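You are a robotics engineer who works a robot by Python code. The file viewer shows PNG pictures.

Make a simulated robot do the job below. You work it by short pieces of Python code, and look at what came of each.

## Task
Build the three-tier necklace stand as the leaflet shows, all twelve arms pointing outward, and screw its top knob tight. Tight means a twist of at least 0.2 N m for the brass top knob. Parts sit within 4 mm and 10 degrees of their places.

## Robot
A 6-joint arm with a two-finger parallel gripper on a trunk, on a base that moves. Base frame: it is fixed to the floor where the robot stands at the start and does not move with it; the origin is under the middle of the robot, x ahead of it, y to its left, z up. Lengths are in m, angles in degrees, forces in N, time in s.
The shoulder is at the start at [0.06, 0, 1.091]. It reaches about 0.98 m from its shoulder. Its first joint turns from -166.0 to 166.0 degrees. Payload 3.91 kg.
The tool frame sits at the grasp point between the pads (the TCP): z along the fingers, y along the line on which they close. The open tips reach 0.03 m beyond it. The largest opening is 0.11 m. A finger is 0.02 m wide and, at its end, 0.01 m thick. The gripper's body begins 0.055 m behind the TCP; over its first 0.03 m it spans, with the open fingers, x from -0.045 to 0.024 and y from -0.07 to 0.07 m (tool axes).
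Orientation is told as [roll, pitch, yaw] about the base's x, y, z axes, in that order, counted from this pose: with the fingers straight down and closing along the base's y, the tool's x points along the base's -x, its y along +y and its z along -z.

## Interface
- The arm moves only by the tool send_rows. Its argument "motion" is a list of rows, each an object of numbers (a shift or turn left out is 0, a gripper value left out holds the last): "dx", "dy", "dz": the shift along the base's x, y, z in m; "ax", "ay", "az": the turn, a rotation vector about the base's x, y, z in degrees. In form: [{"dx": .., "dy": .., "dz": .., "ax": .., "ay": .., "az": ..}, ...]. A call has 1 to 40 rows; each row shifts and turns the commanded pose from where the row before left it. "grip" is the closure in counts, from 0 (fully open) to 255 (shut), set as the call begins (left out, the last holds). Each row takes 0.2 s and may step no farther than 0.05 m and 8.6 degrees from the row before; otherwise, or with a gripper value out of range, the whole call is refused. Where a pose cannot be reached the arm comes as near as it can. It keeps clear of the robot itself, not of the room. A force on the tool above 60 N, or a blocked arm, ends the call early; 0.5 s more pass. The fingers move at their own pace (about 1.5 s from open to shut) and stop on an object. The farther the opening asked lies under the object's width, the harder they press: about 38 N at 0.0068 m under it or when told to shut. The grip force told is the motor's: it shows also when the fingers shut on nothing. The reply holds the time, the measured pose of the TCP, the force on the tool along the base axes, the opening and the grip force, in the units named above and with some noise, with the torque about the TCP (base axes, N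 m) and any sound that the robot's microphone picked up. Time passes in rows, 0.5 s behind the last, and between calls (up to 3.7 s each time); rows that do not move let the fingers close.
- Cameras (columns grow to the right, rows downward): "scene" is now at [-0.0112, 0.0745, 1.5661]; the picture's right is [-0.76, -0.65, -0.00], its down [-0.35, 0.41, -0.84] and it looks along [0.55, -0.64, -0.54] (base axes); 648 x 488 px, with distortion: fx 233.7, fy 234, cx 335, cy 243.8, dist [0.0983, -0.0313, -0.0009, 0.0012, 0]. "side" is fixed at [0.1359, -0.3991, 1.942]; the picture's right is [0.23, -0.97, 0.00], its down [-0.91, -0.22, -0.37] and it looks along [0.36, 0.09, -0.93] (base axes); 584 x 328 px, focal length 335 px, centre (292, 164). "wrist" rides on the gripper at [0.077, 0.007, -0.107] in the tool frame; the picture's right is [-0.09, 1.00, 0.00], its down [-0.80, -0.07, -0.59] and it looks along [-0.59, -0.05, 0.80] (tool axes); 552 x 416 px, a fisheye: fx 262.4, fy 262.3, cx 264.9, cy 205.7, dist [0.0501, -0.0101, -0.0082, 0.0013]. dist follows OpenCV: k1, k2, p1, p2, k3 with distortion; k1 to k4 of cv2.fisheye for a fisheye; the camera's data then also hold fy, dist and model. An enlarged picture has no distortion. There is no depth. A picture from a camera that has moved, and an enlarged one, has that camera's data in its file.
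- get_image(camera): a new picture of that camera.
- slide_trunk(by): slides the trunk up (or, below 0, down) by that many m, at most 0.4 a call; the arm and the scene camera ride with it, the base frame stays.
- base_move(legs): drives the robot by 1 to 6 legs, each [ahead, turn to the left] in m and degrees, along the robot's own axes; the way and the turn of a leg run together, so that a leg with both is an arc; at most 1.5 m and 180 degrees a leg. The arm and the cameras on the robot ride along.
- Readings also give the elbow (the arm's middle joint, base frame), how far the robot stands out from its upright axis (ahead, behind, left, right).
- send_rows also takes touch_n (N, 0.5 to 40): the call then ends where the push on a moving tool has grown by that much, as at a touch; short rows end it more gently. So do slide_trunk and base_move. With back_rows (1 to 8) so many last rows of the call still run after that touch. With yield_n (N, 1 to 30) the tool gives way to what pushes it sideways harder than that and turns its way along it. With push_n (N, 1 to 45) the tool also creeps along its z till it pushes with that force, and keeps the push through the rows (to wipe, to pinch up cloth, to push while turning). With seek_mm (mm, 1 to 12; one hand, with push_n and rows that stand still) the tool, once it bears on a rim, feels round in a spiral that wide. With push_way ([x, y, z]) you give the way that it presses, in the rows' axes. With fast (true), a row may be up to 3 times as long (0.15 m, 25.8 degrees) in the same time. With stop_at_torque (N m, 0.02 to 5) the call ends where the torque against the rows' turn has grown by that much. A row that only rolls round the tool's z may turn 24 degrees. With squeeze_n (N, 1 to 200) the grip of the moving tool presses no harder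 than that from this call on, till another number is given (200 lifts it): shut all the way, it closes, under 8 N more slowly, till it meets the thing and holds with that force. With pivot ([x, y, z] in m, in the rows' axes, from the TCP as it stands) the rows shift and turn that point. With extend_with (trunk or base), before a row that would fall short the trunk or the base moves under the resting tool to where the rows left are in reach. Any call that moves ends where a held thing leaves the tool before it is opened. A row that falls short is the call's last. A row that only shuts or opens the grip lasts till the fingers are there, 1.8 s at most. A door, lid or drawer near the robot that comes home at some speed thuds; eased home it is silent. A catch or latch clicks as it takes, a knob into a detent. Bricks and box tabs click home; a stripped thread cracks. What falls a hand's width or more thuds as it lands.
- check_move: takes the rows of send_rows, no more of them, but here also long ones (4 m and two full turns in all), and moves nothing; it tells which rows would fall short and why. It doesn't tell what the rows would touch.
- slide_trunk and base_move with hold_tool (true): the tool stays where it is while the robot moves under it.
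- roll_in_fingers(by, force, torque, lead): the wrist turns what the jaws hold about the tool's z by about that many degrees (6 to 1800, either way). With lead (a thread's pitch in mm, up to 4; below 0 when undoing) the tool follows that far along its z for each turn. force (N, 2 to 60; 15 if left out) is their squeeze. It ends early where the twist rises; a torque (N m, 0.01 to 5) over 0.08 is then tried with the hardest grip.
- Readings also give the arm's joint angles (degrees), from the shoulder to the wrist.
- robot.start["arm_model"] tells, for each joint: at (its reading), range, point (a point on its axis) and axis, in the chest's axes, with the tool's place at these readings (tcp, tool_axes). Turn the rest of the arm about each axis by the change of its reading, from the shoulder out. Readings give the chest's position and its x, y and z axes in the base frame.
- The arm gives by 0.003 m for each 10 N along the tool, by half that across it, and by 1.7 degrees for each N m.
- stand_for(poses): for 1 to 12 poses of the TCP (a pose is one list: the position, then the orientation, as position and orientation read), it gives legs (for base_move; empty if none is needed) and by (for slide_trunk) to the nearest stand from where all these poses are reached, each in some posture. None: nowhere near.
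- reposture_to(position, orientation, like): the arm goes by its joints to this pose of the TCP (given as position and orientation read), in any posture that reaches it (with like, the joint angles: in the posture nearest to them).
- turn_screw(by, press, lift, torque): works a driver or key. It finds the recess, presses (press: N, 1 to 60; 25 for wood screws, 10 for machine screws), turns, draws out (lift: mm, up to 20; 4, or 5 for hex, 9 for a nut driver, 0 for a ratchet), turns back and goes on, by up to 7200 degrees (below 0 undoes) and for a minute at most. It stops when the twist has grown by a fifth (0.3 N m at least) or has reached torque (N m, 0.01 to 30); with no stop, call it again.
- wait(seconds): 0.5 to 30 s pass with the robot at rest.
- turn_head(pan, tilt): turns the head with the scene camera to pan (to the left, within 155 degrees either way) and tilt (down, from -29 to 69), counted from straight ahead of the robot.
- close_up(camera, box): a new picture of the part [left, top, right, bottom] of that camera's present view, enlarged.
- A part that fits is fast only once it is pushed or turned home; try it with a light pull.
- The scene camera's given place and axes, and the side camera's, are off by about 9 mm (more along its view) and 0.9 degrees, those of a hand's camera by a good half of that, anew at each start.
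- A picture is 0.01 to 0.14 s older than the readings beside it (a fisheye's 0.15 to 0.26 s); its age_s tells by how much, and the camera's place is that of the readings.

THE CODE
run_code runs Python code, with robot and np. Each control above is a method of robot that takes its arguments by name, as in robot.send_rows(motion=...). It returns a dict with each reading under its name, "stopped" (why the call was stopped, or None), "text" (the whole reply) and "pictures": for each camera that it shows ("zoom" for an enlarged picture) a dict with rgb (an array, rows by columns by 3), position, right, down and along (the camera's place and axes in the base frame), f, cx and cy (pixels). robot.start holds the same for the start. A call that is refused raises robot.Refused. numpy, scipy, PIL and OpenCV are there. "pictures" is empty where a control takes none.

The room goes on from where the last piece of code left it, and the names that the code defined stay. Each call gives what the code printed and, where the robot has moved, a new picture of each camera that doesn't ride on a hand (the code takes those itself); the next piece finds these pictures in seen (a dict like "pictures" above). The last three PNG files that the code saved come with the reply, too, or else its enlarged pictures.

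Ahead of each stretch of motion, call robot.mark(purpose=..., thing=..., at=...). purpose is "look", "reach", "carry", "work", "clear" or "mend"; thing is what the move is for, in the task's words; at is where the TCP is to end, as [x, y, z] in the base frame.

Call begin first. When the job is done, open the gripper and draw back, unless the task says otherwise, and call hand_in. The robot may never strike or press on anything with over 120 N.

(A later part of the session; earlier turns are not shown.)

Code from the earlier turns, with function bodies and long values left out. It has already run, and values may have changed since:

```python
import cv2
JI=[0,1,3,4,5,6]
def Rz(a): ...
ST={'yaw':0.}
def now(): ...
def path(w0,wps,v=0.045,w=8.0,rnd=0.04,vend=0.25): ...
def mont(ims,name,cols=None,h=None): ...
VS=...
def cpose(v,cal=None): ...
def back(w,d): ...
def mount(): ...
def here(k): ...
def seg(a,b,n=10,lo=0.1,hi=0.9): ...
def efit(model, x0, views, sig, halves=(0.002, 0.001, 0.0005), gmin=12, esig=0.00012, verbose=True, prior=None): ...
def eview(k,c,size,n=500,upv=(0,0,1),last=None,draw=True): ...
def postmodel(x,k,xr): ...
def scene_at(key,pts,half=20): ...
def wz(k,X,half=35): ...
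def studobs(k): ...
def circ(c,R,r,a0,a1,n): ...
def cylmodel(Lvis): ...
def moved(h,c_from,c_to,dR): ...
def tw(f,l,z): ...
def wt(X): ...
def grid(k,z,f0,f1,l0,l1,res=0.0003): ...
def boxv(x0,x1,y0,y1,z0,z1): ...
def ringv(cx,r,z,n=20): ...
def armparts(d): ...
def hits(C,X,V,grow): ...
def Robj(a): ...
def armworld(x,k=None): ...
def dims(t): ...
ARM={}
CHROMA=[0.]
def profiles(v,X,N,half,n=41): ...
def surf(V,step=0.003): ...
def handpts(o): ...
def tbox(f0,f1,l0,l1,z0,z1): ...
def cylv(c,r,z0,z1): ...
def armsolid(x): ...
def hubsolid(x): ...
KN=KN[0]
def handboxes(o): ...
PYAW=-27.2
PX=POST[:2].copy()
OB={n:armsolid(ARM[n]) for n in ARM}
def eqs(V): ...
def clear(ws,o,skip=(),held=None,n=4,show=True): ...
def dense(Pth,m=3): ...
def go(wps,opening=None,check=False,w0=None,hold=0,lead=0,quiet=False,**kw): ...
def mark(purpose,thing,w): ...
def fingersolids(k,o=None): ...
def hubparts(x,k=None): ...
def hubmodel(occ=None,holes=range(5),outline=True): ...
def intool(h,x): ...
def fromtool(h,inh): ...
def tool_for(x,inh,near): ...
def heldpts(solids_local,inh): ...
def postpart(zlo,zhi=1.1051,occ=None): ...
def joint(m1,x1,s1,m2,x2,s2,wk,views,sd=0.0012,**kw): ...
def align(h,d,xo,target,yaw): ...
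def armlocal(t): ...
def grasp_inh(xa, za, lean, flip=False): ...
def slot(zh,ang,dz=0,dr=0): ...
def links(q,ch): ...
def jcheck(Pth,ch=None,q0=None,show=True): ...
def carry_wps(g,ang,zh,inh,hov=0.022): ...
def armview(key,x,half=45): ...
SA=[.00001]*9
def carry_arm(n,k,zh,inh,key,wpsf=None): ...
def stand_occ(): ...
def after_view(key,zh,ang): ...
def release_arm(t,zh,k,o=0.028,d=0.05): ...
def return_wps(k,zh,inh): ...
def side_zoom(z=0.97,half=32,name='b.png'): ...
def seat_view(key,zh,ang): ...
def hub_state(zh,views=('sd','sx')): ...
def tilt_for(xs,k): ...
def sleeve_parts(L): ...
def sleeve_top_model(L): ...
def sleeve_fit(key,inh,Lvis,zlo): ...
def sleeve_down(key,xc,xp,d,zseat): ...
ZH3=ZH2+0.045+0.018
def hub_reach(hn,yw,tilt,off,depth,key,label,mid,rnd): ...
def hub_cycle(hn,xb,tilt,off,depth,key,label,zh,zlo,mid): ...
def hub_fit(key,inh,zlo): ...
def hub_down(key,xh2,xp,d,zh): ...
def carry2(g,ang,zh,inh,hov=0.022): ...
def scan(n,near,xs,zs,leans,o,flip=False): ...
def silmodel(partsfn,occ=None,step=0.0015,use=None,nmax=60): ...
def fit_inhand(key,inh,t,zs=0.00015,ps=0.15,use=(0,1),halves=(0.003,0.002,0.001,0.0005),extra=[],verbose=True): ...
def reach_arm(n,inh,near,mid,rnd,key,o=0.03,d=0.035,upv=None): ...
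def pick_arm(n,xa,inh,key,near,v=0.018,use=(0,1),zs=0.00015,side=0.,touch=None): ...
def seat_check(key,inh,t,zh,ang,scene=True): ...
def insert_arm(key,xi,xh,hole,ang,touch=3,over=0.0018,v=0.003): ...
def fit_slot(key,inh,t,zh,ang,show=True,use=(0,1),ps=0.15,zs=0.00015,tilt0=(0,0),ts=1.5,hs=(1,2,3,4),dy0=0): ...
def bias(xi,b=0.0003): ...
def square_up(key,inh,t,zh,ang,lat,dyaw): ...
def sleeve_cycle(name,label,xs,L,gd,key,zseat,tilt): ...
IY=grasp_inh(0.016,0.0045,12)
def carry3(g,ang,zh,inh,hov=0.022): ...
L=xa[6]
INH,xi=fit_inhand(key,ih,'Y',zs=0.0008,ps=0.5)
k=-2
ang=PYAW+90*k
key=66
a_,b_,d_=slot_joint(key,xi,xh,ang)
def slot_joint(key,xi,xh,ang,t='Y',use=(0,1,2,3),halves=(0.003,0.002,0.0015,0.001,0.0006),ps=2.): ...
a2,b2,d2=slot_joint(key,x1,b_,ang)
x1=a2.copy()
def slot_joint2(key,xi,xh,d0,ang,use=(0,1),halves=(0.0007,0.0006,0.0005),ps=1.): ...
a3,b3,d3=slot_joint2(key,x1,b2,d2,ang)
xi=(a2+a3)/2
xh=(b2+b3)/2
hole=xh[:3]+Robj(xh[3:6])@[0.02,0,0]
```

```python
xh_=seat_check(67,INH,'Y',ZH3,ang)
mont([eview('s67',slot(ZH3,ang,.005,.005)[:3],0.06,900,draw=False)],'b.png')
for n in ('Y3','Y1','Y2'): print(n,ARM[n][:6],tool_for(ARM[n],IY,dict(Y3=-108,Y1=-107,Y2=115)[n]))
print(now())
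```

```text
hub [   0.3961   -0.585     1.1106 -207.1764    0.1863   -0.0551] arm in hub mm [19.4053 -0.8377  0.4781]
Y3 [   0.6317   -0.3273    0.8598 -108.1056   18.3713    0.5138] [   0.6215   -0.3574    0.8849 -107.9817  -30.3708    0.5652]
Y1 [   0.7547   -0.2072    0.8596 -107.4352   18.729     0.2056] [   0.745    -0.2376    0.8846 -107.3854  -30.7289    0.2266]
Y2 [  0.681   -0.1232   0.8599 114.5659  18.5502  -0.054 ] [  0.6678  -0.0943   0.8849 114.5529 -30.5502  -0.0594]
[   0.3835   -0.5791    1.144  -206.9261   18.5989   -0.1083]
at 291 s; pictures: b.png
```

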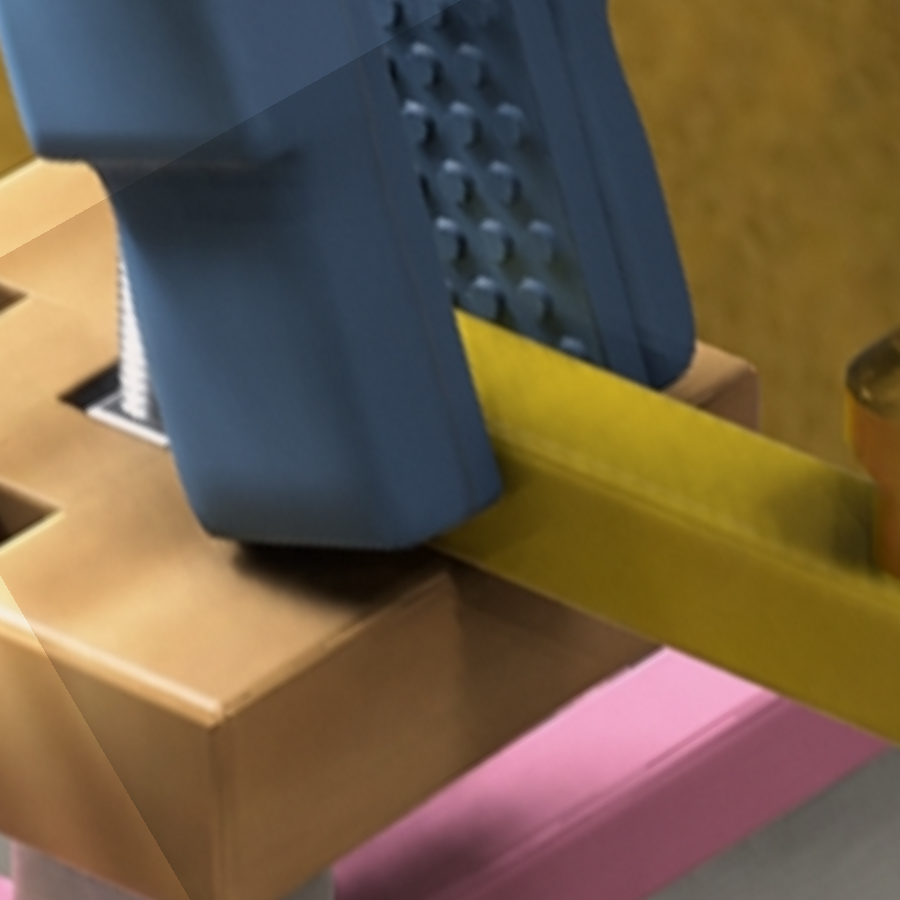

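```python
release_arm('Y',ZH3,k,o=0.022,d=0.05)
n0=now();g=tool_for(ARM['Y3'],IY,-108);p=back(g,0.085)
m1=n0.copy();m1[:3]=[0.47,-0.50,1.20];m1[3:]=n0[3:]+(g[3:]-n0[3:])*0.35
Pth=path(n0,[m1,p,back(g,0.035)],rnd=[0.07,0.04]);Q=jcheck(Pth,q0=np.array(ST['r']['joint angles'])[JI]);clear(dense(Pth,2),0.022);print(n0,p)
xa=reach_arm('Y3',IY,-108,[m1],[0.07],68,o=0.022)
```

```text
n 18 jmin [ -9.  15.  65. -10.  61.  48.] jmax [ 10.  39.  98.  33. 102. 147.] maxstep [2. 4. 4. 4. 5. 9.] err 0.0000 forearm-post 0.124
  clear: f--Y3 9.6@36, f+-Y3 9.6@36, f+-post 32.5@0, f--post 32.6@0
[   0.3973   -0.5863    1.1897 -206.9835   18.6436   -0.1521] [   0.6075   -0.398     0.9582 -107.9817  -30.3708    0.5652]
  n 18 jmin [ -9.  15.  65. -10.  61.  48.] jmax [ 10.  39.  98.  33. 102. 147.] maxstep [2. 4. 4. 4. 5. 9.] err 0.0000 forearm-post 0.124
  clear: f--Y3 9.6@36, f+-Y3 9.6@36, f+-post 32.5@0, f--post 32.6@0
  clear: f--Y3 5.0@3, f+-Y3 5.0@4, f--floor 9.0@4, f+-floor 9.2@4
t 296.7 pos [0.6152, -0.3761, 0.9167] ori [0.7, 30.2, -108.2] F [-0.2, 1.0, -0.7] T [-0.02, -0.02, 0.02] open 0.0219 gf 0.1 j [-8.3, 38.8, 0.0, 96.2, 32.6, 61.1, 47.8] stop None
   >> ['mean force: [0.25, 0.15, -0.19]', "joints allow a turn about the tool's z of: [120.0, -220.0]"]
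   at [   0.6151   -0.3757    0.9155 -108.0471  -30.3572    0.7419] err mm/deg [-0.59 -1.57  0.44 -0.07  0.01  0.18]
found [-0.7091  0.6836  1.3927  0.0548  0.0085  0.0654] n 50 sd [0.0461 0.0421 0.2168]
at 297 s; pictures: scene, side, a.png
```

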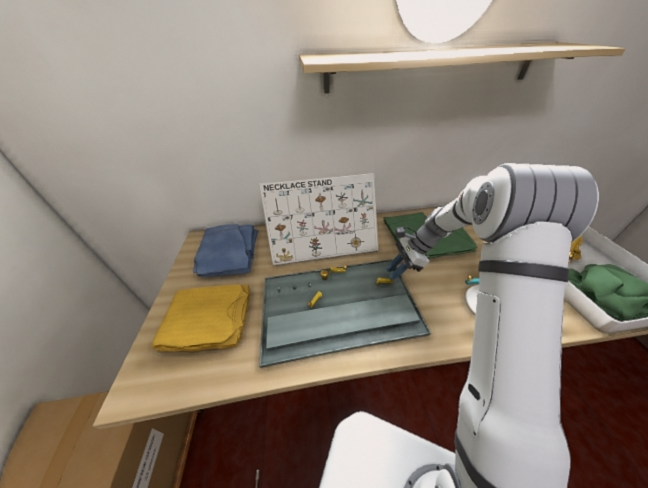

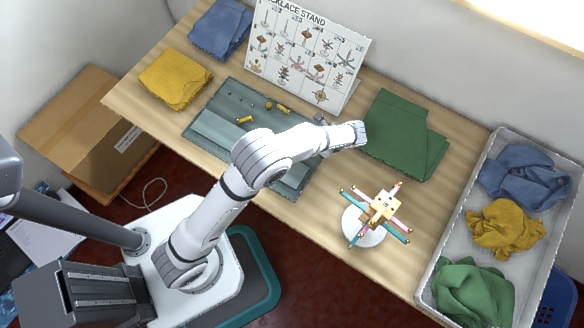

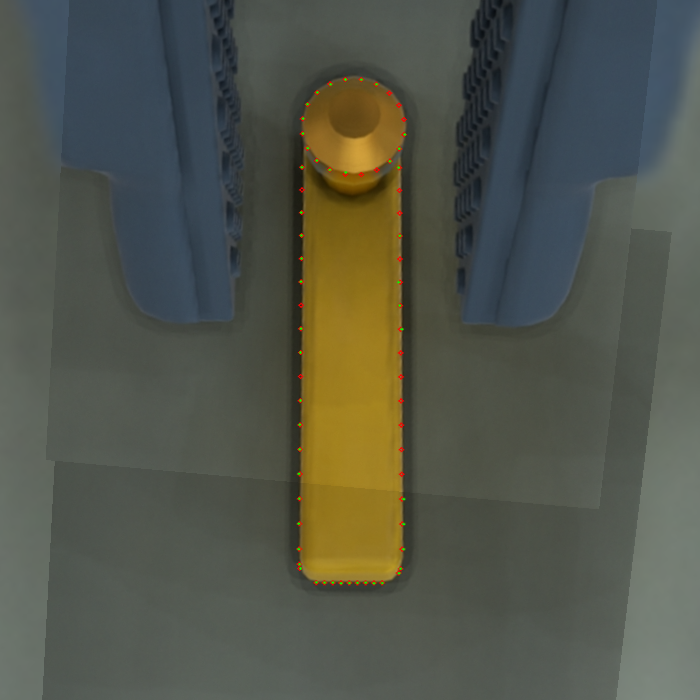

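```python
side_zoom(ZH3,25);HS=hub_state(ZH3)
INH,xi=pick_arm('Y3',xa,IY,69,-108)
k=-1;ang=PYAW+90*k;key=70
carry_arm('Y3',k,ZH3,INH,key,carry3)
scene_at('s%d'%key,[[*PX,ZH3+.01],slot(ZH3,ang,.02,.03)[:3]],half=24)
_,xi,xh,hole=fit_slot(key,INH,'Y',ZH3,ang,tilt0=tilt_for(HS,k),dy0=HS[3]-PYAW)
mont([eview('s%d'%key,slot(ZH3,ang,.015,.0)[:3],0.12,700,draw=False)],'b.png')
```

```text
hub state [  0.3966  -0.5879   1.1104 -27.1489  -0.8596   0.2129]
t 298.8 pos [0.6214, -0.3572, 0.8863] ori [0.7, 30.3, -108.2] F [0.2, -0.3, 0.0] T [0.01, 0.01, 0.03] open 0.0106 gf 37.8 j [-10.2, 40.9, 0.0, 98.1, 34.7, 57.1, 46.5] stop None
   >> ['mean force: [-0.34, 0.11, -0.15]', "joints allow a turn about the tool's z of: [120.0, -220.0]"]
in hand vs prior mm [-0.3693  0.1551 -0.2467] deg [ 0.0362 -0.0032 -0.0165] n 17
  n 16 jmin [-10.  23.  65.   9.  57.  46.] jmax [21. 41. 98. 35. 96. 55.] maxstep [3. 3. 5. 3. 4. 2.] err 0.0000 forearm-post 0.124
  clear: held-hub3 7.0@28, held-onY-2 10.0@28, held-post 11.0@28, f--onY-2 19.8@28
t 302.5 pos [0.3742, -0.6253, 1.165] ori [-0.2, 11.8, -117.2] F [-0.2, -0.1, -0.8] T [0.01, 0.0, -0.01] open 0.0106 gf 37.9 j [20.8, 28.4, 0.0, 68.7, 8.6, 91.1, 47.2] stop None
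   >> ['mean force: [0.1, -0.23, -0.8]', "joints allow a turn about the tool's z of: [120.0, -220.0]"]
   at [   0.3723   -0.6239    1.1657 -117.0794  -11.9803   -0.2312] err mm/deg [-5.38  0.93  0.09  0.14  0.14 -0.26]
in hand vs prior mm [-1.9365 -0.0206 -0.3826] deg [-0.0245 -0.0011  0.0007] n 20
hub [   0.3936   -0.5868    1.1102 -117.1208    0.4382    0.8248] n 70 sd [0.0284 0.0317 0.1969 0.0577 0.3749 0.3649] 
arm [   0.3813   -0.6062    1.132  -117.0119   -0.1432   -0.2342] 
tip-hole (radial,lateral,z) mm [ 2.9387 -2.0565  6.9213] dyaw 0.10895351132262476
at 303 s; pictures: scene, side, a.png, b.png
```

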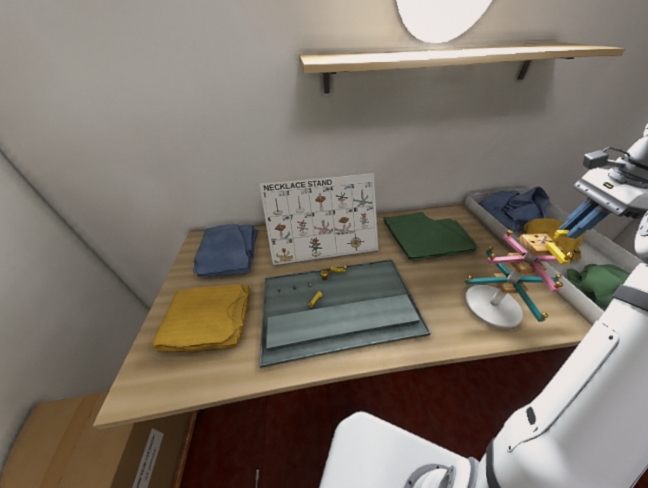

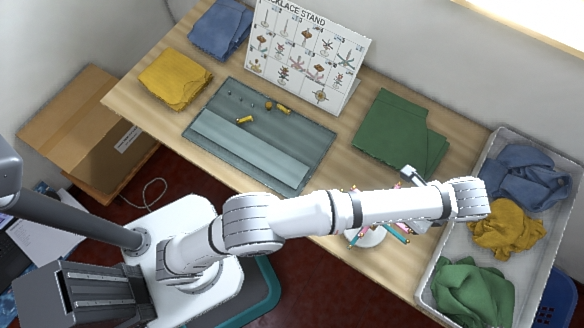

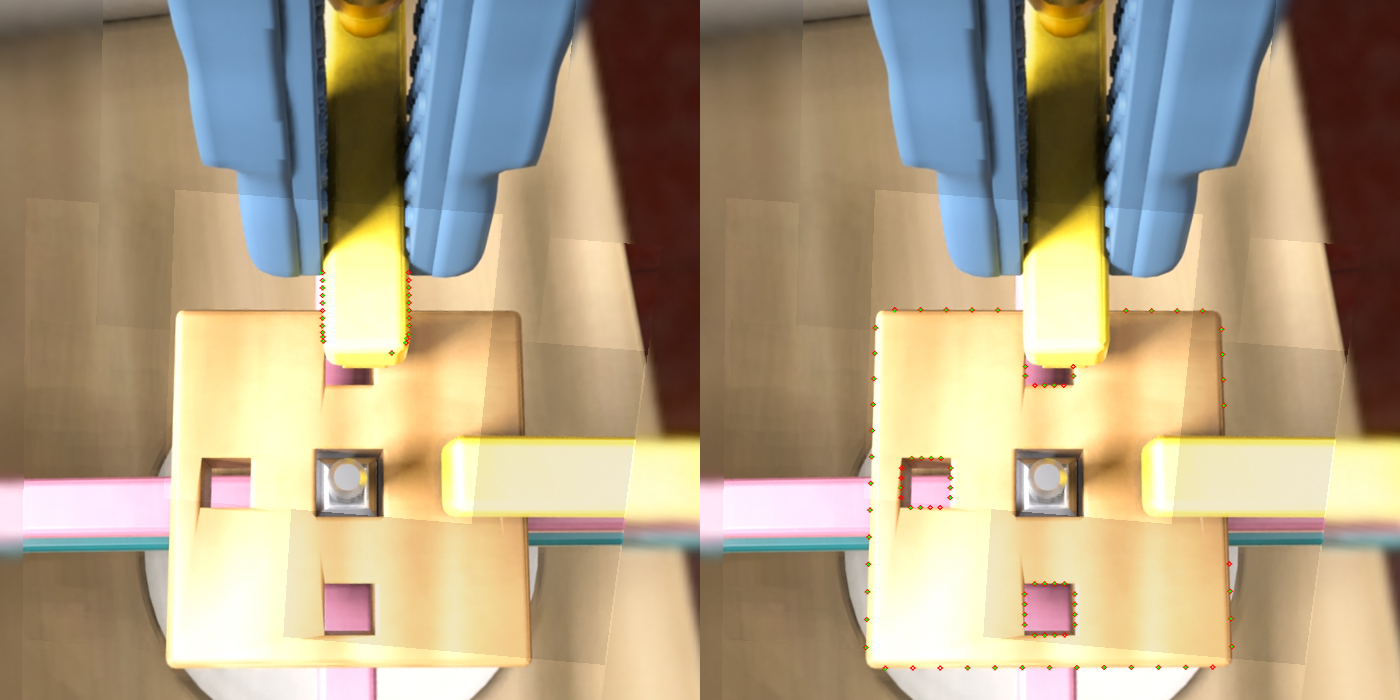

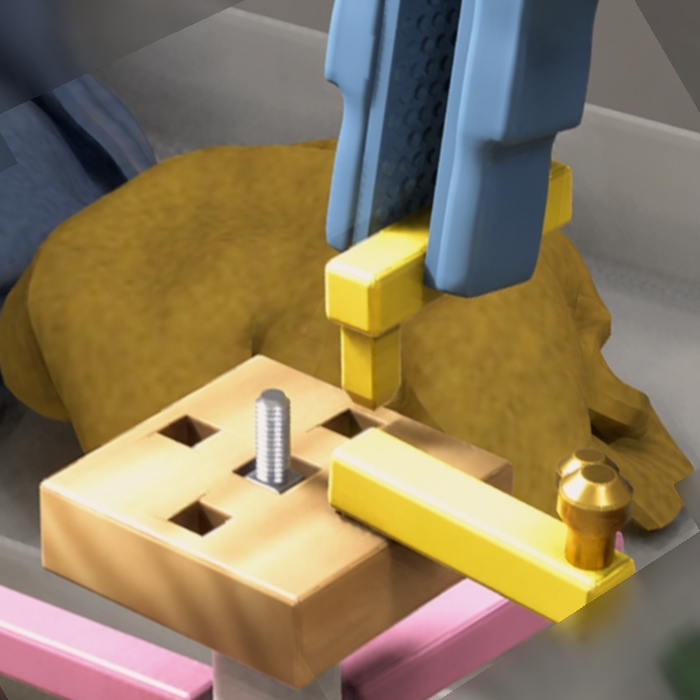

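```python
def slot_joint2(key,xi,xh,d0,ang,use=(0,1),halves=(0.0007,0.0006,0.0005),ps=.5,size=0.075):
    sk='s%d'%key;CHROMA[0]=0.9
    FSk=fingersolids(key);so=[V.mean(0)+(V-V.mean(0))*1.15 for V in stand_occ()]
    occ=armsolid(xi)+FSk+so
    m1=silmodel(armworld,lambda k:FSk+so+([armsolid(xi)[2]]),use=use,step=0.001)
    m2=hubmodel(lambda k:occ,holes=(1,2,3,4));n1=len(xi);n2=len(xh)
    def m(x,k,xr):
        d=x[n1+n2:] if k==key else np.zeros(3)
        E=np.vstack([m1(x[:n1],k,xr[:n1].copy()),m2(x[n1:n1+n2],k,xr[n1:n1+n2].copy())]);E[:,:3]+=d;return E
    x=efit(m,np.r_[xi,xh,d0],[key,sk],np.r_[[.002,.002,.002,.3,ps,.3]+SA,[.002,.002,.0012,1.,1,1]+[.00005,.00005,.00001,.00005,.0001],[.003]*3],halves=halves,verbose=False)
    a,b,d=x[:n1],x[n1:n1+n2],x[n1+n2:];L=efit.last
    hole=b[:3]+Robj(b[3:6])@[0.02,0,0];tip=a[:3]+Robj(a[3:6])@[0,0,-0.015]
    print('arm',a[:6],'\nhub',b[:6],'d',d*1e3,'\ntip-hole',Rz(ang).T@(tip-hole)*1e3,[m[1].sum() for m in L['M']])
    mont([eview(key,hole+[0,0,.015]+Rz(ang)@[.0,0,0],size,900,upv=Rz(ang)[:,0],last=L),eview(sk,hole+[0,0,.015]+Rz(ang)@[.0,0,0],size,900,last=L)],'b.png')
    return a,b,d
def scene_hub(key,xi,xh):
    CHROMA[0]=0.8;occ=armsolid(xi)+fingersolids(key)+[V.mean(0)+(V-V.mean(0))*1.15 for V in stand_occ()]
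    x0=xh.copy();x0[:3]=np.r_[PX,ZH3]
    return efit(hubmodel(lambda k:occ,holes=(1,2,3,4)),x0,['s%d'%key],[.001]*3+[.3,.5,.5]+[.00005,.00005,.00001,.00005,.0001],halves=(0.003,0.002,0.001,0.0006),verbose=False)
x0=np.r_[fromtool(here(key),INH),dims('Y')];print('prior tip-hole',Rz(ang).T@(x0[:3]-hole)*1e3)
hs=scene_hub(key,x0,xh);d0=xh[:3]-hs[:3];x1=x0.copy();x1[:3]-=d0;print(hs[:6],d0)
a3,b3,d3=slot_joint2(key,x1,hs,d0,ang,halves=(0.0012,0.0008,0.0006,0.0005))
```

```text
prior tip-hole [ 0.9273 -1.9804 21.9487]
[   0.3969   -0.5885    1.1097 -116.9817    0.0478    0.7326] [-0.0033  0.0017  0.0005]
arm [   0.3848   -0.6079    1.1304 -116.9598   -0.2103   -0.1505] 
hub [   0.3969   -0.5888    1.1096 -117.1159    0.019     0.7117] d [-3.3518  2.0392  0.6369] 
tip-hole [ 2.621  -2.0816  5.8926] [np.int64(106), np.int64(77)]
at 303 s; pictures: b.png
```

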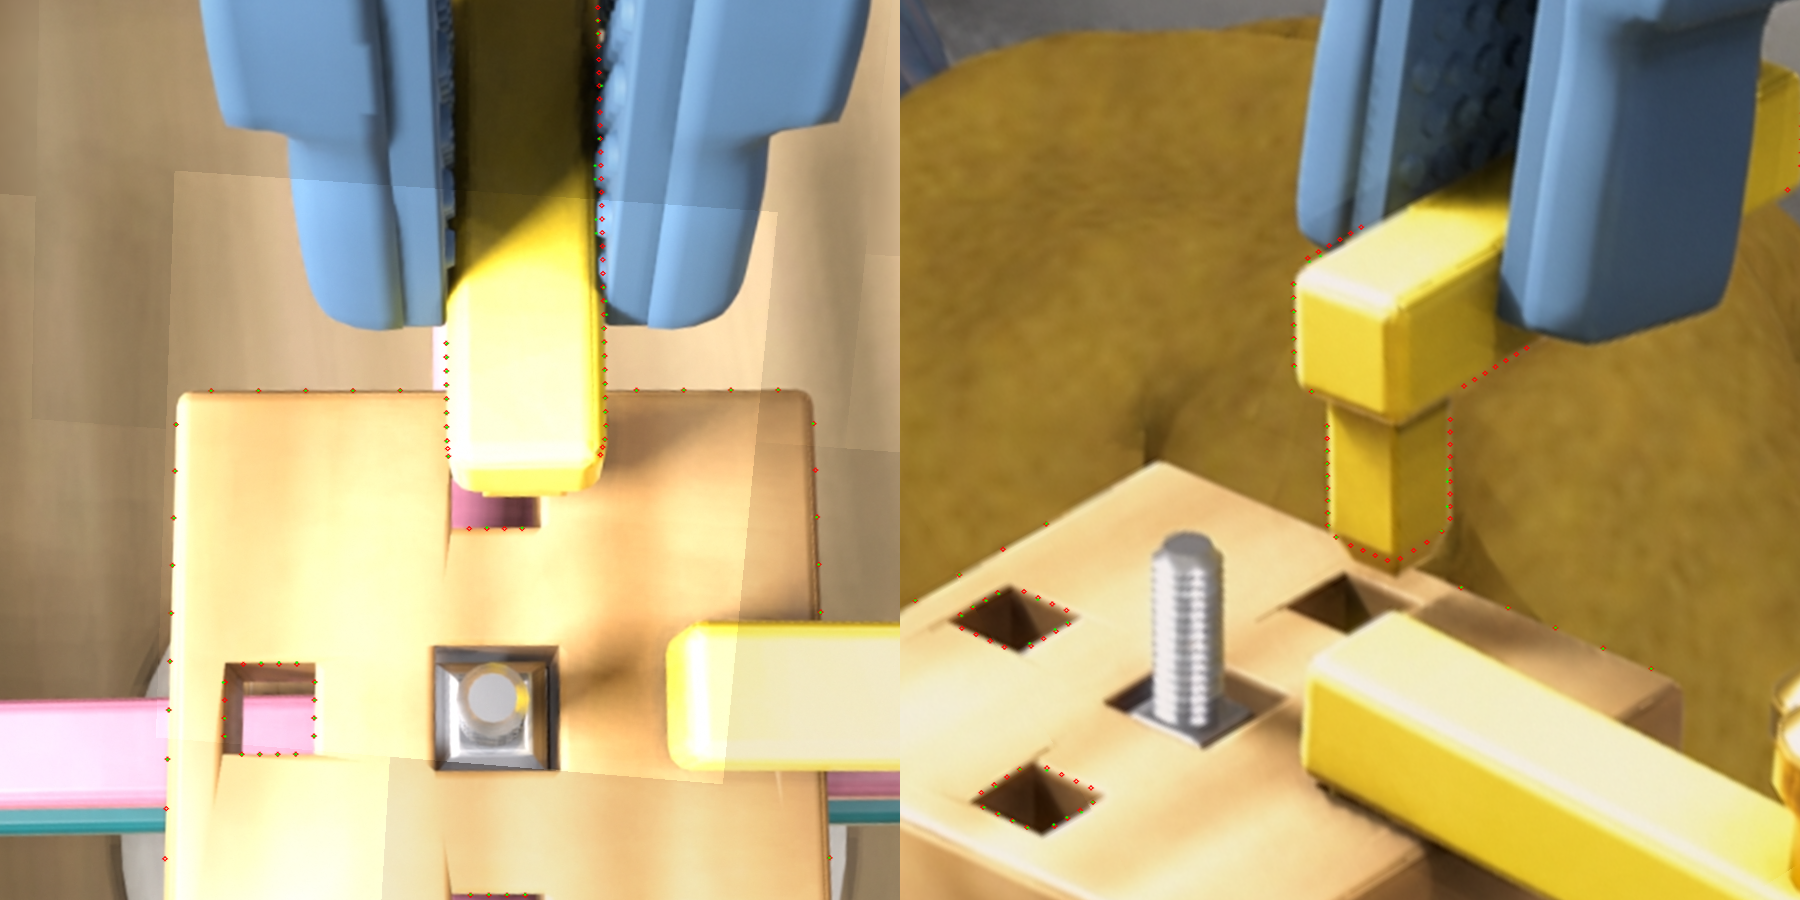

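```python
def wire(k,c,size,n,xs,upv=(0,0,1),hub=None):
    v=VS[k];C=cpose(v)[0];d=np.asarray(c)-C;d/=np.linalg.norm(d);e1=np.cross(d,upv);e1/=np.linalg.norm(e1);e2=np.cross(d,e1)
    im=eview(k,c,size,n,upv=upv,draw=False)
    def px(Q):
        Q=Q-C;Q=Q*(np.linalg.norm(np.asarray(c)-C)/(Q@d))[:,None];return np.c_[Q@e1,Q@e2]/size*n+(n-1)/2
    def box(V,col):
        U=px(V)
        for i in range(8):
            for j in range(i):
                if bin(i^j).count('1')==1: cv2.line(im,tuple(np.round(U[i]*8).astype(int)),tuple(np.round(U[j]*8).astype(int)),col,1,cv2.LINE_AA,3)
    R=Robj(xs[3:6])
    box(boxv(-.006,.05,-.006,.006,0,.012)@R.T+xs[:3],(255,0,0));box(boxv(-.00365,.00365,-.00365,.00365,-.0138,0)@R.T+xs[:3],(0,0,255));box(boxv(-.00265,.00265,-.00265,.00265,-.015,-.015)@R.T+xs[:3],(0,160,0))
    if hub is not None: box(boxv(.02-.00395,.02+.00395,-.00395,.00395,0,0)@Robj(hub[3:6]).T+hub[:3],(255,0,255))
    return im
def wire2(key,a,b,d,ang,size=0.05):
    hole=b[:3]+Robj(b[3:6])@[0.02,0,0];aw=a.copy();aw[:3]+=d;bw=b.copy();bw[:3]+=d
    mont([wire(key,hole+d+[0,0,.015],size,900,aw,upv=Rz(ang)[:,0],hub=bw),wire('s%d'%key,hole+[0,0,.015],size,900,a,hub=b)],'b.png')
wire2(key,a3,b3,d3,ang)
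```

```text
at 303 s; pictures: b.png
```

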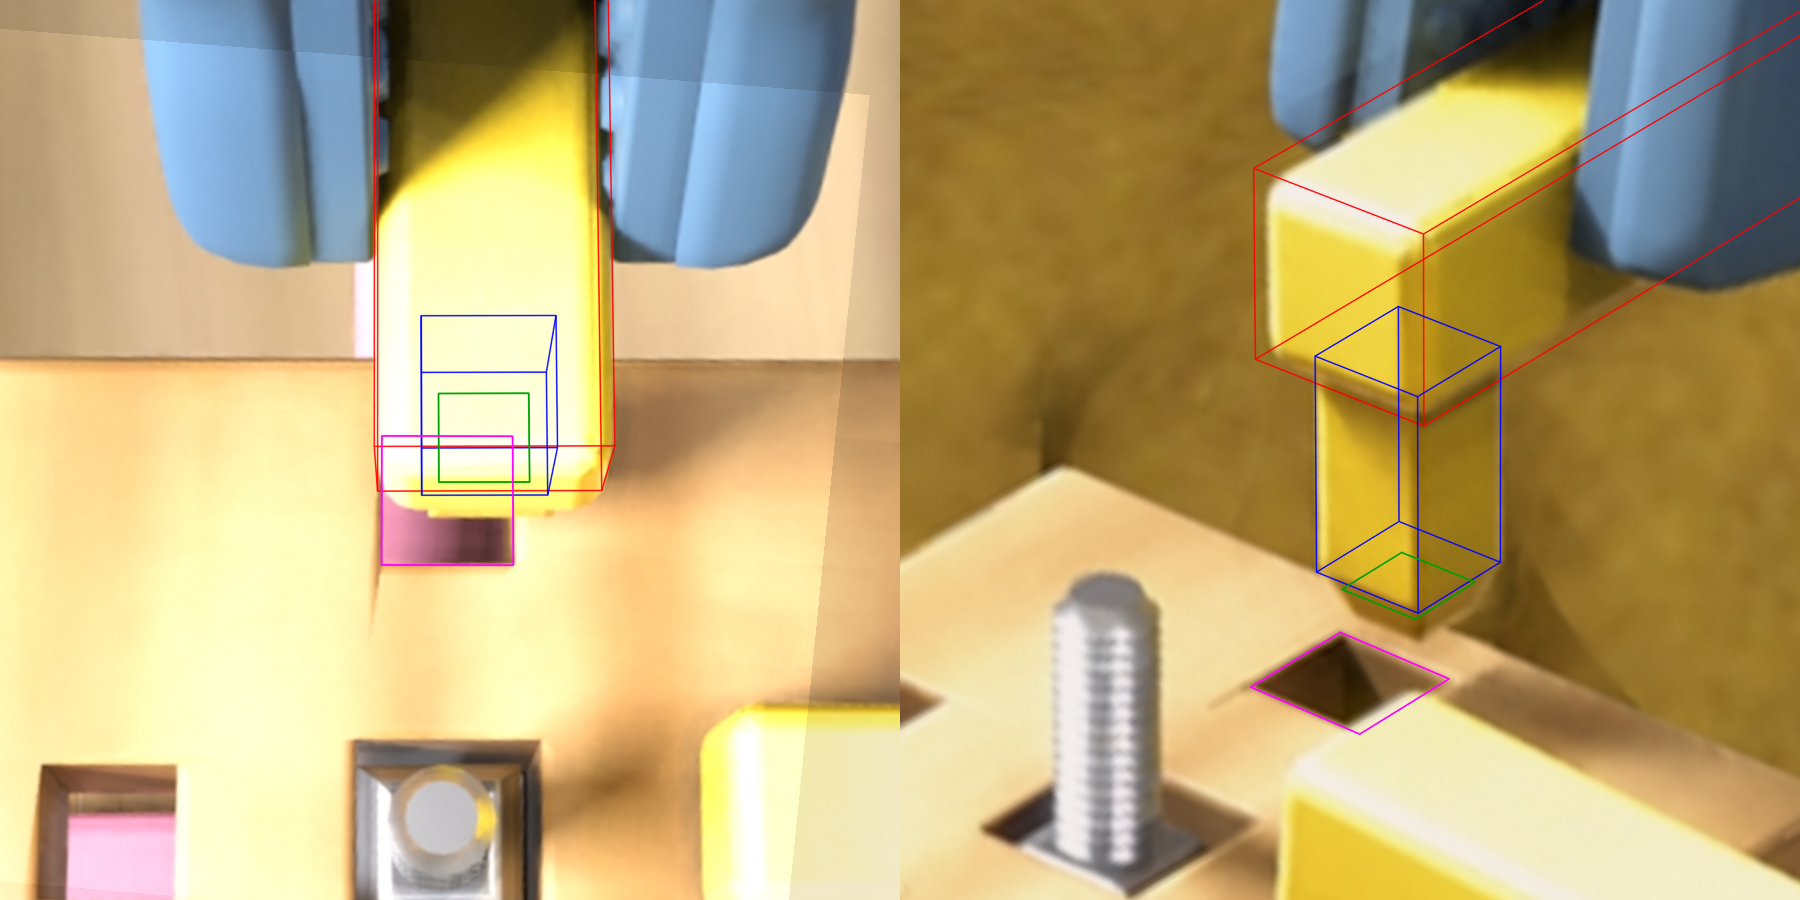

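```python
a4=a3.copy();a4[:3]+=Rz(ang)@[-0.0008,-0.0004,-0.0007]
wire2(key,a4,b3,d3,ang)
```

```text
at 303 s; pictures: b.png
```

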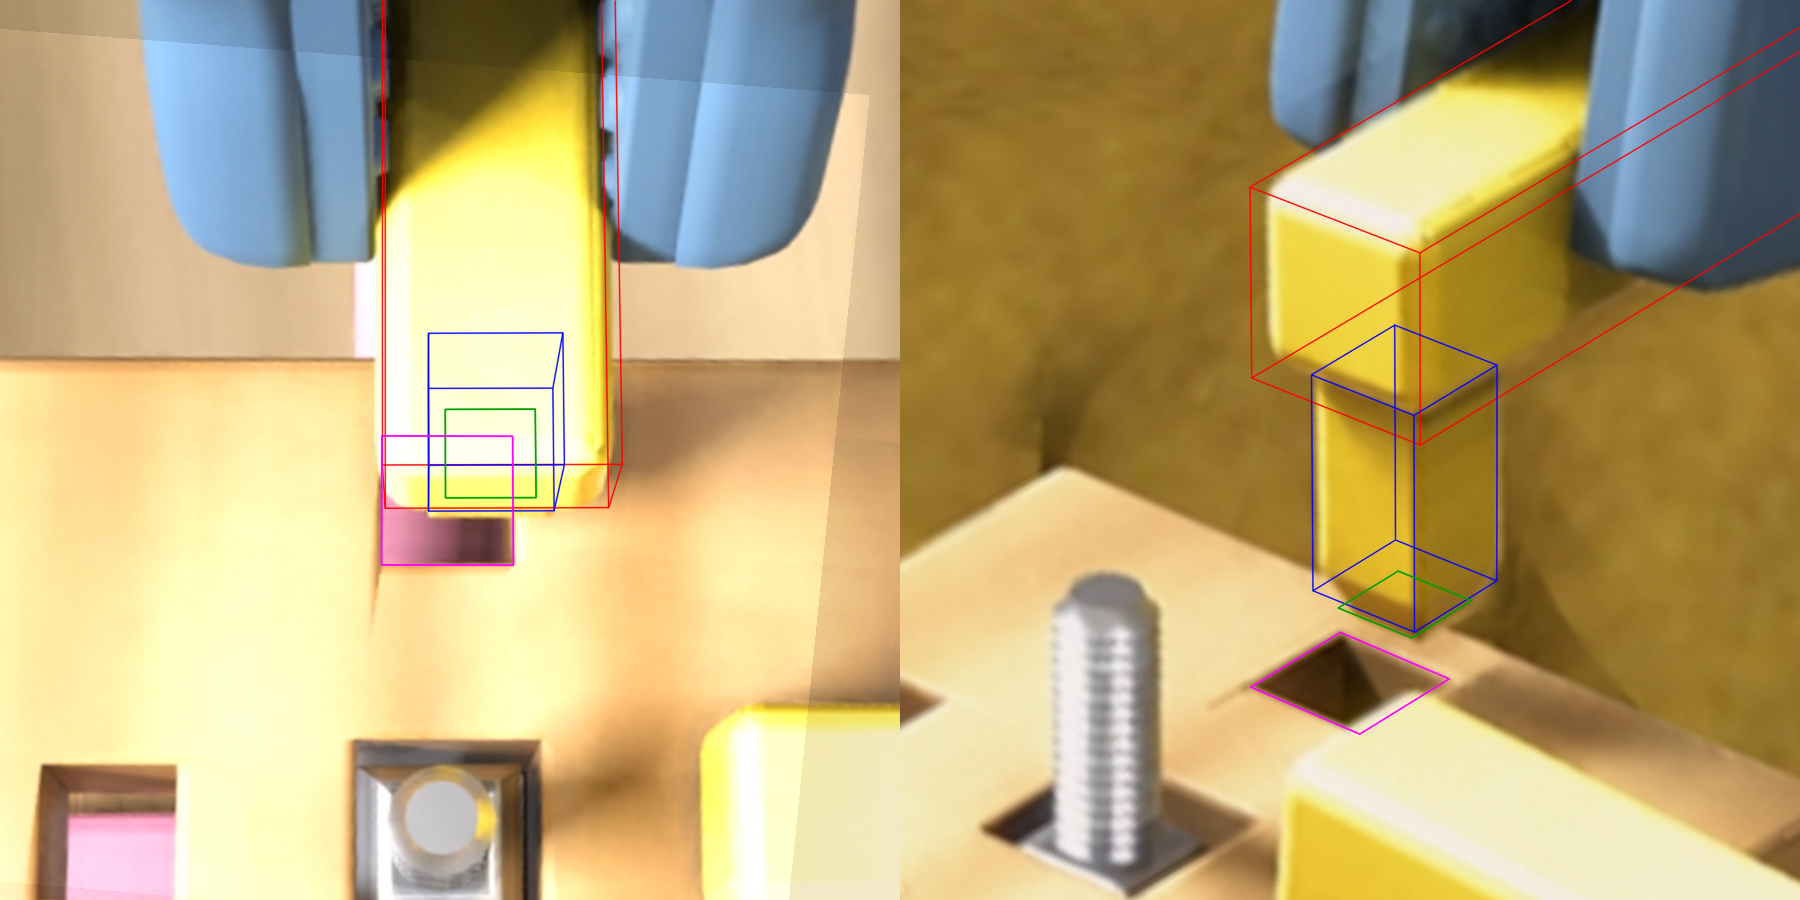

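```python
xi=a4.copy();xi[2]+=0.0007;xi[:3]+=d3;xh=b3.copy();xh[:3]+=d3;xi[3]=ang;xi[4:6]=0;xh[3]=ang
hole=xh[:3]+Robj(xh[3:6])@[0.02,0,0];INH=intool(here(key),xi)
r=insert_arm(key,xi,xh,hole,ang)
seat_view(71,ZH3,ang)
```

```text
square-up shift mm [ 0.0448 -0.0215]
t 305.8 pos [0.3774, -0.6247, 1.1444] ori [-0.2, 11.8, -117.2] F [0.5, 0.0, 2.2] T [0.02, 0.01, 0.01] open 0.0106 gf 37.5 j [20.4, 28.7, 0.0, 71.4, 8.7, 88.1, 47.1] stop stopped in row 13: the force on the tool changed by as much as was asked; the commanded pose now lies on the row's line, as far along as the tool got
   >> ['mean force: [-0.11, -0.91, 2.41]', "joints allow a turn about the tool's z of: [120.0, -220.0]", "stopped in row 13: the force on the tool changed by as much as was asked; the commanded pose now lies on the row's line, as far along as the tool got"]
   at [   0.3783   -0.6228    1.1439 -117.0536  -11.9674   -0.2814] err mm/deg [ 2.87  0.68  0.9   0.03  0.01 -0.05]
went down mm 21.781475313607856 needed 20.88576795251429
at 306 s; pictures: scene, side, a.png
```

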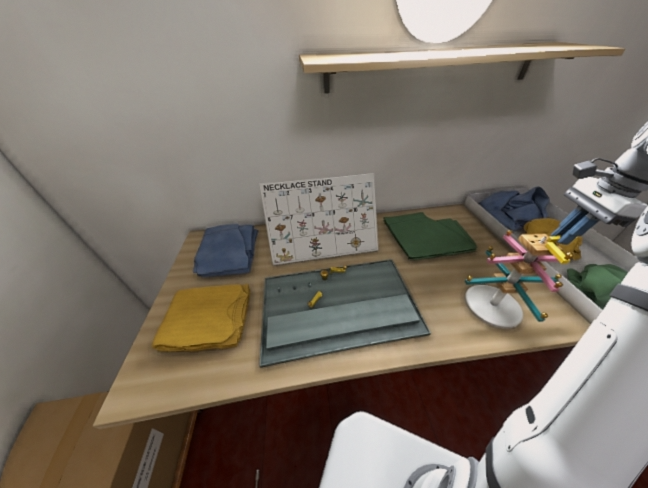

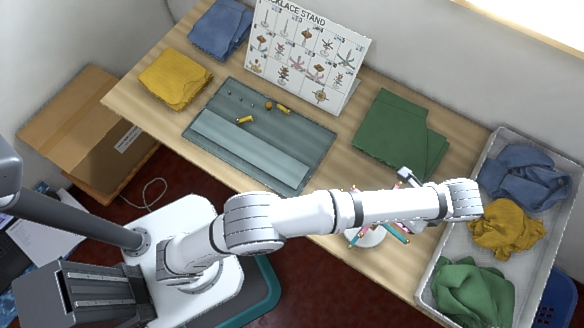

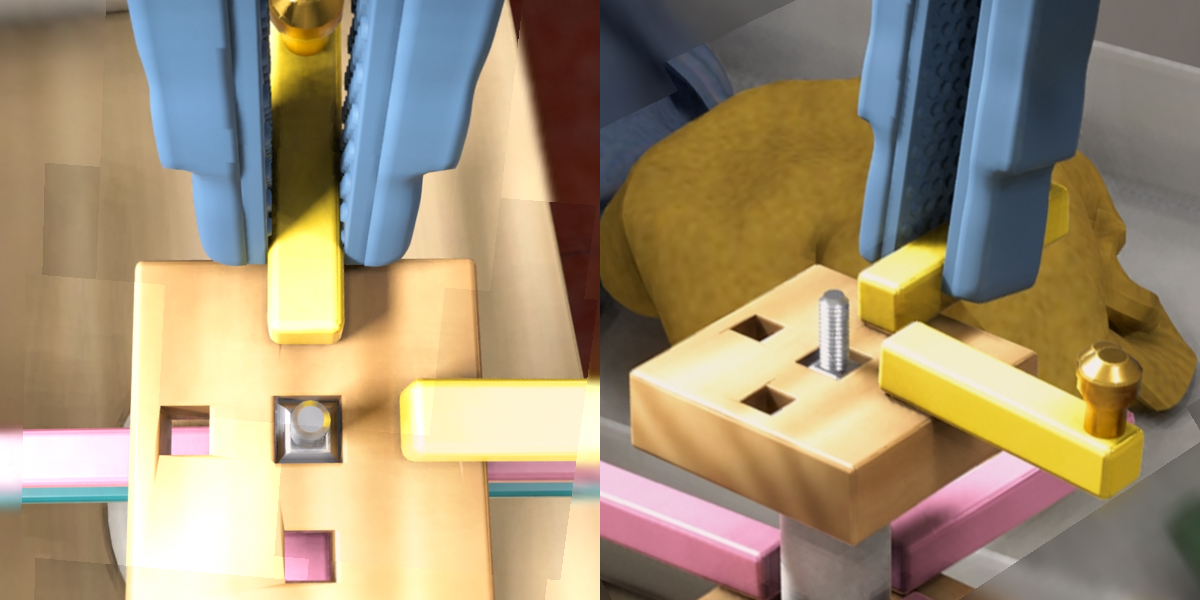

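```python
xh_=seat_check(71,INH,'Y',ZH3,ang)
n0=back(now(),0.05);g=tool_for(ARM['Y1'],IY,-107);p=back(g,0.085)
m1=n0.copy();m1[:3]=[0.49,-0.53,1.205];m1[3:]=n0[3:]+(g[3:]-n0[3:])*0.35
OB['onY-1']=armsolid(np.r_[slot(ZH3,ang),dims('Y')])
Pth=path(n0,[m1,p,back(g,0.035)],rnd=[0.07,0.04]);Q=jcheck(Pth,q0=np.array(ST['r']['joint angles'])[JI]);clear(dense(Pth,2),0.022);clear(np.linspace(back(g,.035),g,6),0.022);print(n0,p)
```

```text
hub [   0.3965   -0.5857    1.1097 -116.5695    1.3906    0.0812] arm in hub mm [21.8408  0.4268  0.115 ]
  n 17 jmin [-25.  25.  62.   9.  59.  48.] jmax [21. 44. 86. 36. 96. 63.] maxstep [4. 3. 4. 2. 4. 3.] err 0.0000 forearm-post 0.186
  clear: f--Y1 9.6@34, f+-Y1 9.6@34, f+-onY-1 23.3@0, f--onY-1 23.5@0
  clear: f+-rimB 2.2@5, f+-Y1 5.0@3, f--Y1 5.0@5, f--floor 8.8@5
[   0.3738   -0.6322    1.1929 -117.0536  -11.9674   -0.2814] [   0.7317   -0.279     0.9576 -107.3854  -30.7289    0.2266]
at 306 s; pictures: none, as the robot has not moved
```

```python
release_arm('Y',ZH3,k,o=0.022,d=0.05)
xa=reach_arm('Y1',IY,-107,[m1],[0.07],72,o=0.022)
side_zoom(ZH3,25);HS=hub_state(ZH3)
mont([eview(72,xa[:3]+Robj(xa[3:6])@[L/2-.006,0,0.006],0.11,700,upv=Robj(xa[3:6])[:,0],draw=False)],'b.png')
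```

```text
n 17 jmin [-25.  25.  62.   9.  59.  48.] jmax [21. 44. 86. 36. 96. 63.] maxstep [4. 3. 4. 2. 4. 3.] err 0.0000 forearm-post 0.186
  clear: f--Y1 9.6@34, f+-Y1 9.6@34, f+-onY-1 23.1@0, f--onY-1 23.2@0
  clear: f+-rimB 2.2@4, f+-Y1 5.0@3, f--Y1 5.0@4, f--floor 8.8@4
t 311.6 pos [0.7393, -0.2563, 0.9155] ori [0.2, 30.7, -107.7] F [0.2, -0.4, -0.4] T [0.0, 0.0, 0.0] open 0.0219 gf 0.2 j [-24.5, 44.1, 0.0, 86.0, 36.2, 59.3, 62.0] stop None
   >> ['mean force: [-0.03, 0.3, 0.01]', "joints allow a turn about the tool's z of: [110.0, -230.0]"]
   at [   0.7383   -0.255     0.9155 -107.5913  -30.7635    0.1719] err mm/deg [-1.28 -0.4   0.84 -0.21 -0.03 -0.05]
found [-2.3401  1.868   2.3018 -0.2211 -0.0438  0.1844] n 47 sd [0.0481 0.0691 0.3263]
hub state [  0.3967  -0.5882   1.1104 -26.6933  -1.4493   2.1374]
at 312 s; pictures: scene, side, a.png, b.png
```

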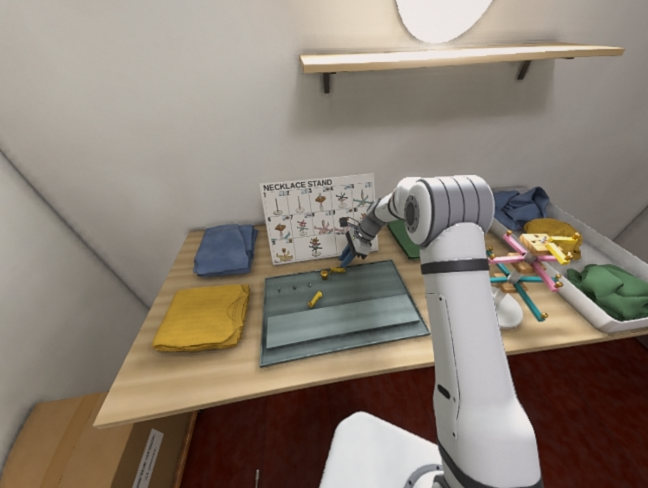

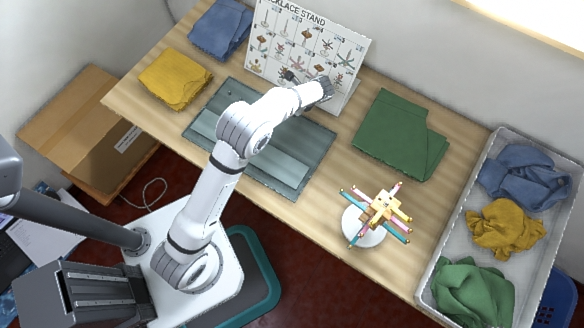

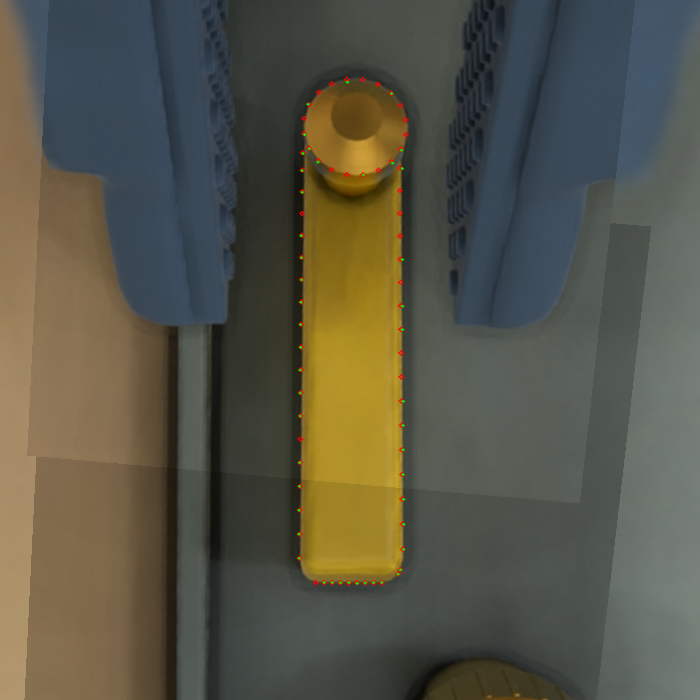

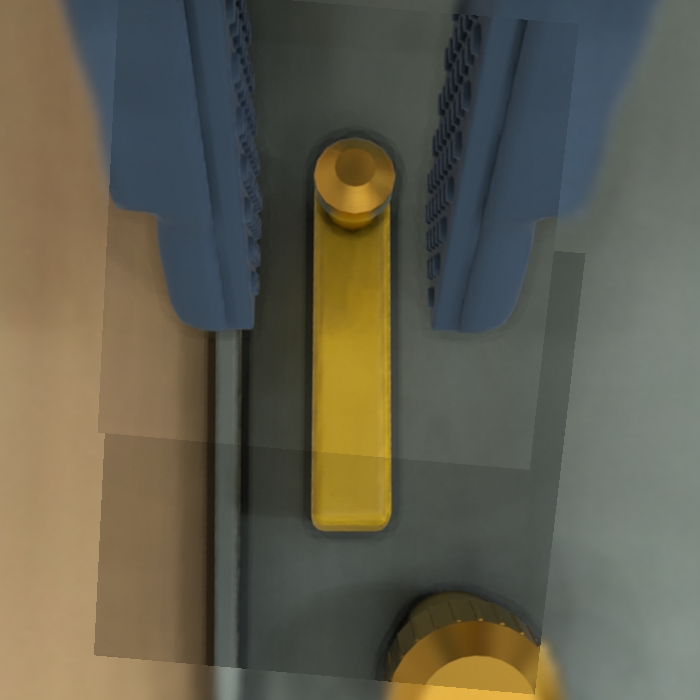

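```python
wz(72,np.array(KN)-[0,0,.012],45)
imk=eview(72,np.array(KN)-[0,0,.012],0.06,700,draw=False)
xq=xa.copy();xq[2]-=0.0006
INH,xi=pick_arm('Y1',xq,IY,73,-107,touch=3)
wz(73,np.array(KN)-[0,0,.012],55)
imk2=eview(73,np.array(KN)-[0,0,.012],0.06,700,draw=False)
mont([imk,imk2],'c.png')
k=0;ang=PYAW+90*k;key=74
carry_arm('Y1',k,ZH3,INH,key,carry3)
scene_at('s%d'%key,[[*PX,ZH3+.01],slot(ZH3,ang,.02,.03)[:3]],half=24)
_,xi,xh,hole=fit_slot(key,INH,'Y',ZH3,ang,tilt0=tilt_for(HS,k),dy0=HS[3]-PYAW)
mont([eview('s%d'%key,slot(ZH3,ang,.015,.0)[:3],0.12,700,draw=False)],'b.png')
```

```text
t 314.3 pos [0.7409, -0.235, 0.8873] ori [0.5, 30.6, -107.5] F [-1.0, 0.7, 0.2] T [0.04, -0.01, 0.02] open 0.0108 gf 37.8 j [-26.4, 45.9, 0.0, 87.7, 38.2, 55.3, 60.6] stop None
   >> ['mean force: [-0.1, 0.2, 0.34]', "joints allow a turn about the tool's z of: [110.0, -230.0]"]
in hand vs prior mm [-0.9205  0.5736 -0.5633] deg [-0.0762 -0.0052  0.1282] n 25
  n 18 jmin [-26.  30.  58.  -6.  55. -31.] jmax [  9.  46.  88.  38. 104.  64.] maxstep [ 3.  3.  4.  4.  6. 11.] err 0.0000 forearm-post 0.190
  clear: held-hub3 7.0@32, held-onY-1 10.0@32, held-post 11.0@32, held-knob 13.3@0
t 318.4 pos [0.4332, -0.6095, 1.1654] ori [0.0, 12.0, -27.2] F [0.1, 0.3, -0.4] T [0.03, -0.02, -0.01] open 0.0108 gf 37.9 j [9.5, 31.9, 0.0, 63.0, -6.1, 95.3, -31.1] stop None
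   >> ['mean force: [0.13, -0.2, -0.75]', "joints allow a turn about the tool's z of: [200.0, -140.0]"]
   at [  0.4348  -0.6083   1.1655 -26.921  -11.9742   0.1195] err mm/deg [ 1.29 -1.3   0.04  0.15  0.13  0.17]
in hand vs prior mm [ 0.9352 -0.6717  0.2053] deg [ 0.0007 -0.0005 -0.0017] n 10
hub [  0.3966  -0.5867   1.1103 -26.6754  -2.086    2.3359] n 56 sd [0.0436 0.0391 0.1989 0.065  0.4257 0.4404] 
arm [  0.415   -0.5982   1.132  -27.0848  -0.1267   0.1645] 
tip-hole (radial,lateral,z) mm [ 1.7203 -1.9946  5.9395] dyaw -0.40938931577480275
at 318 s; pictures: scene, side, c.png, a.png, b.png
```

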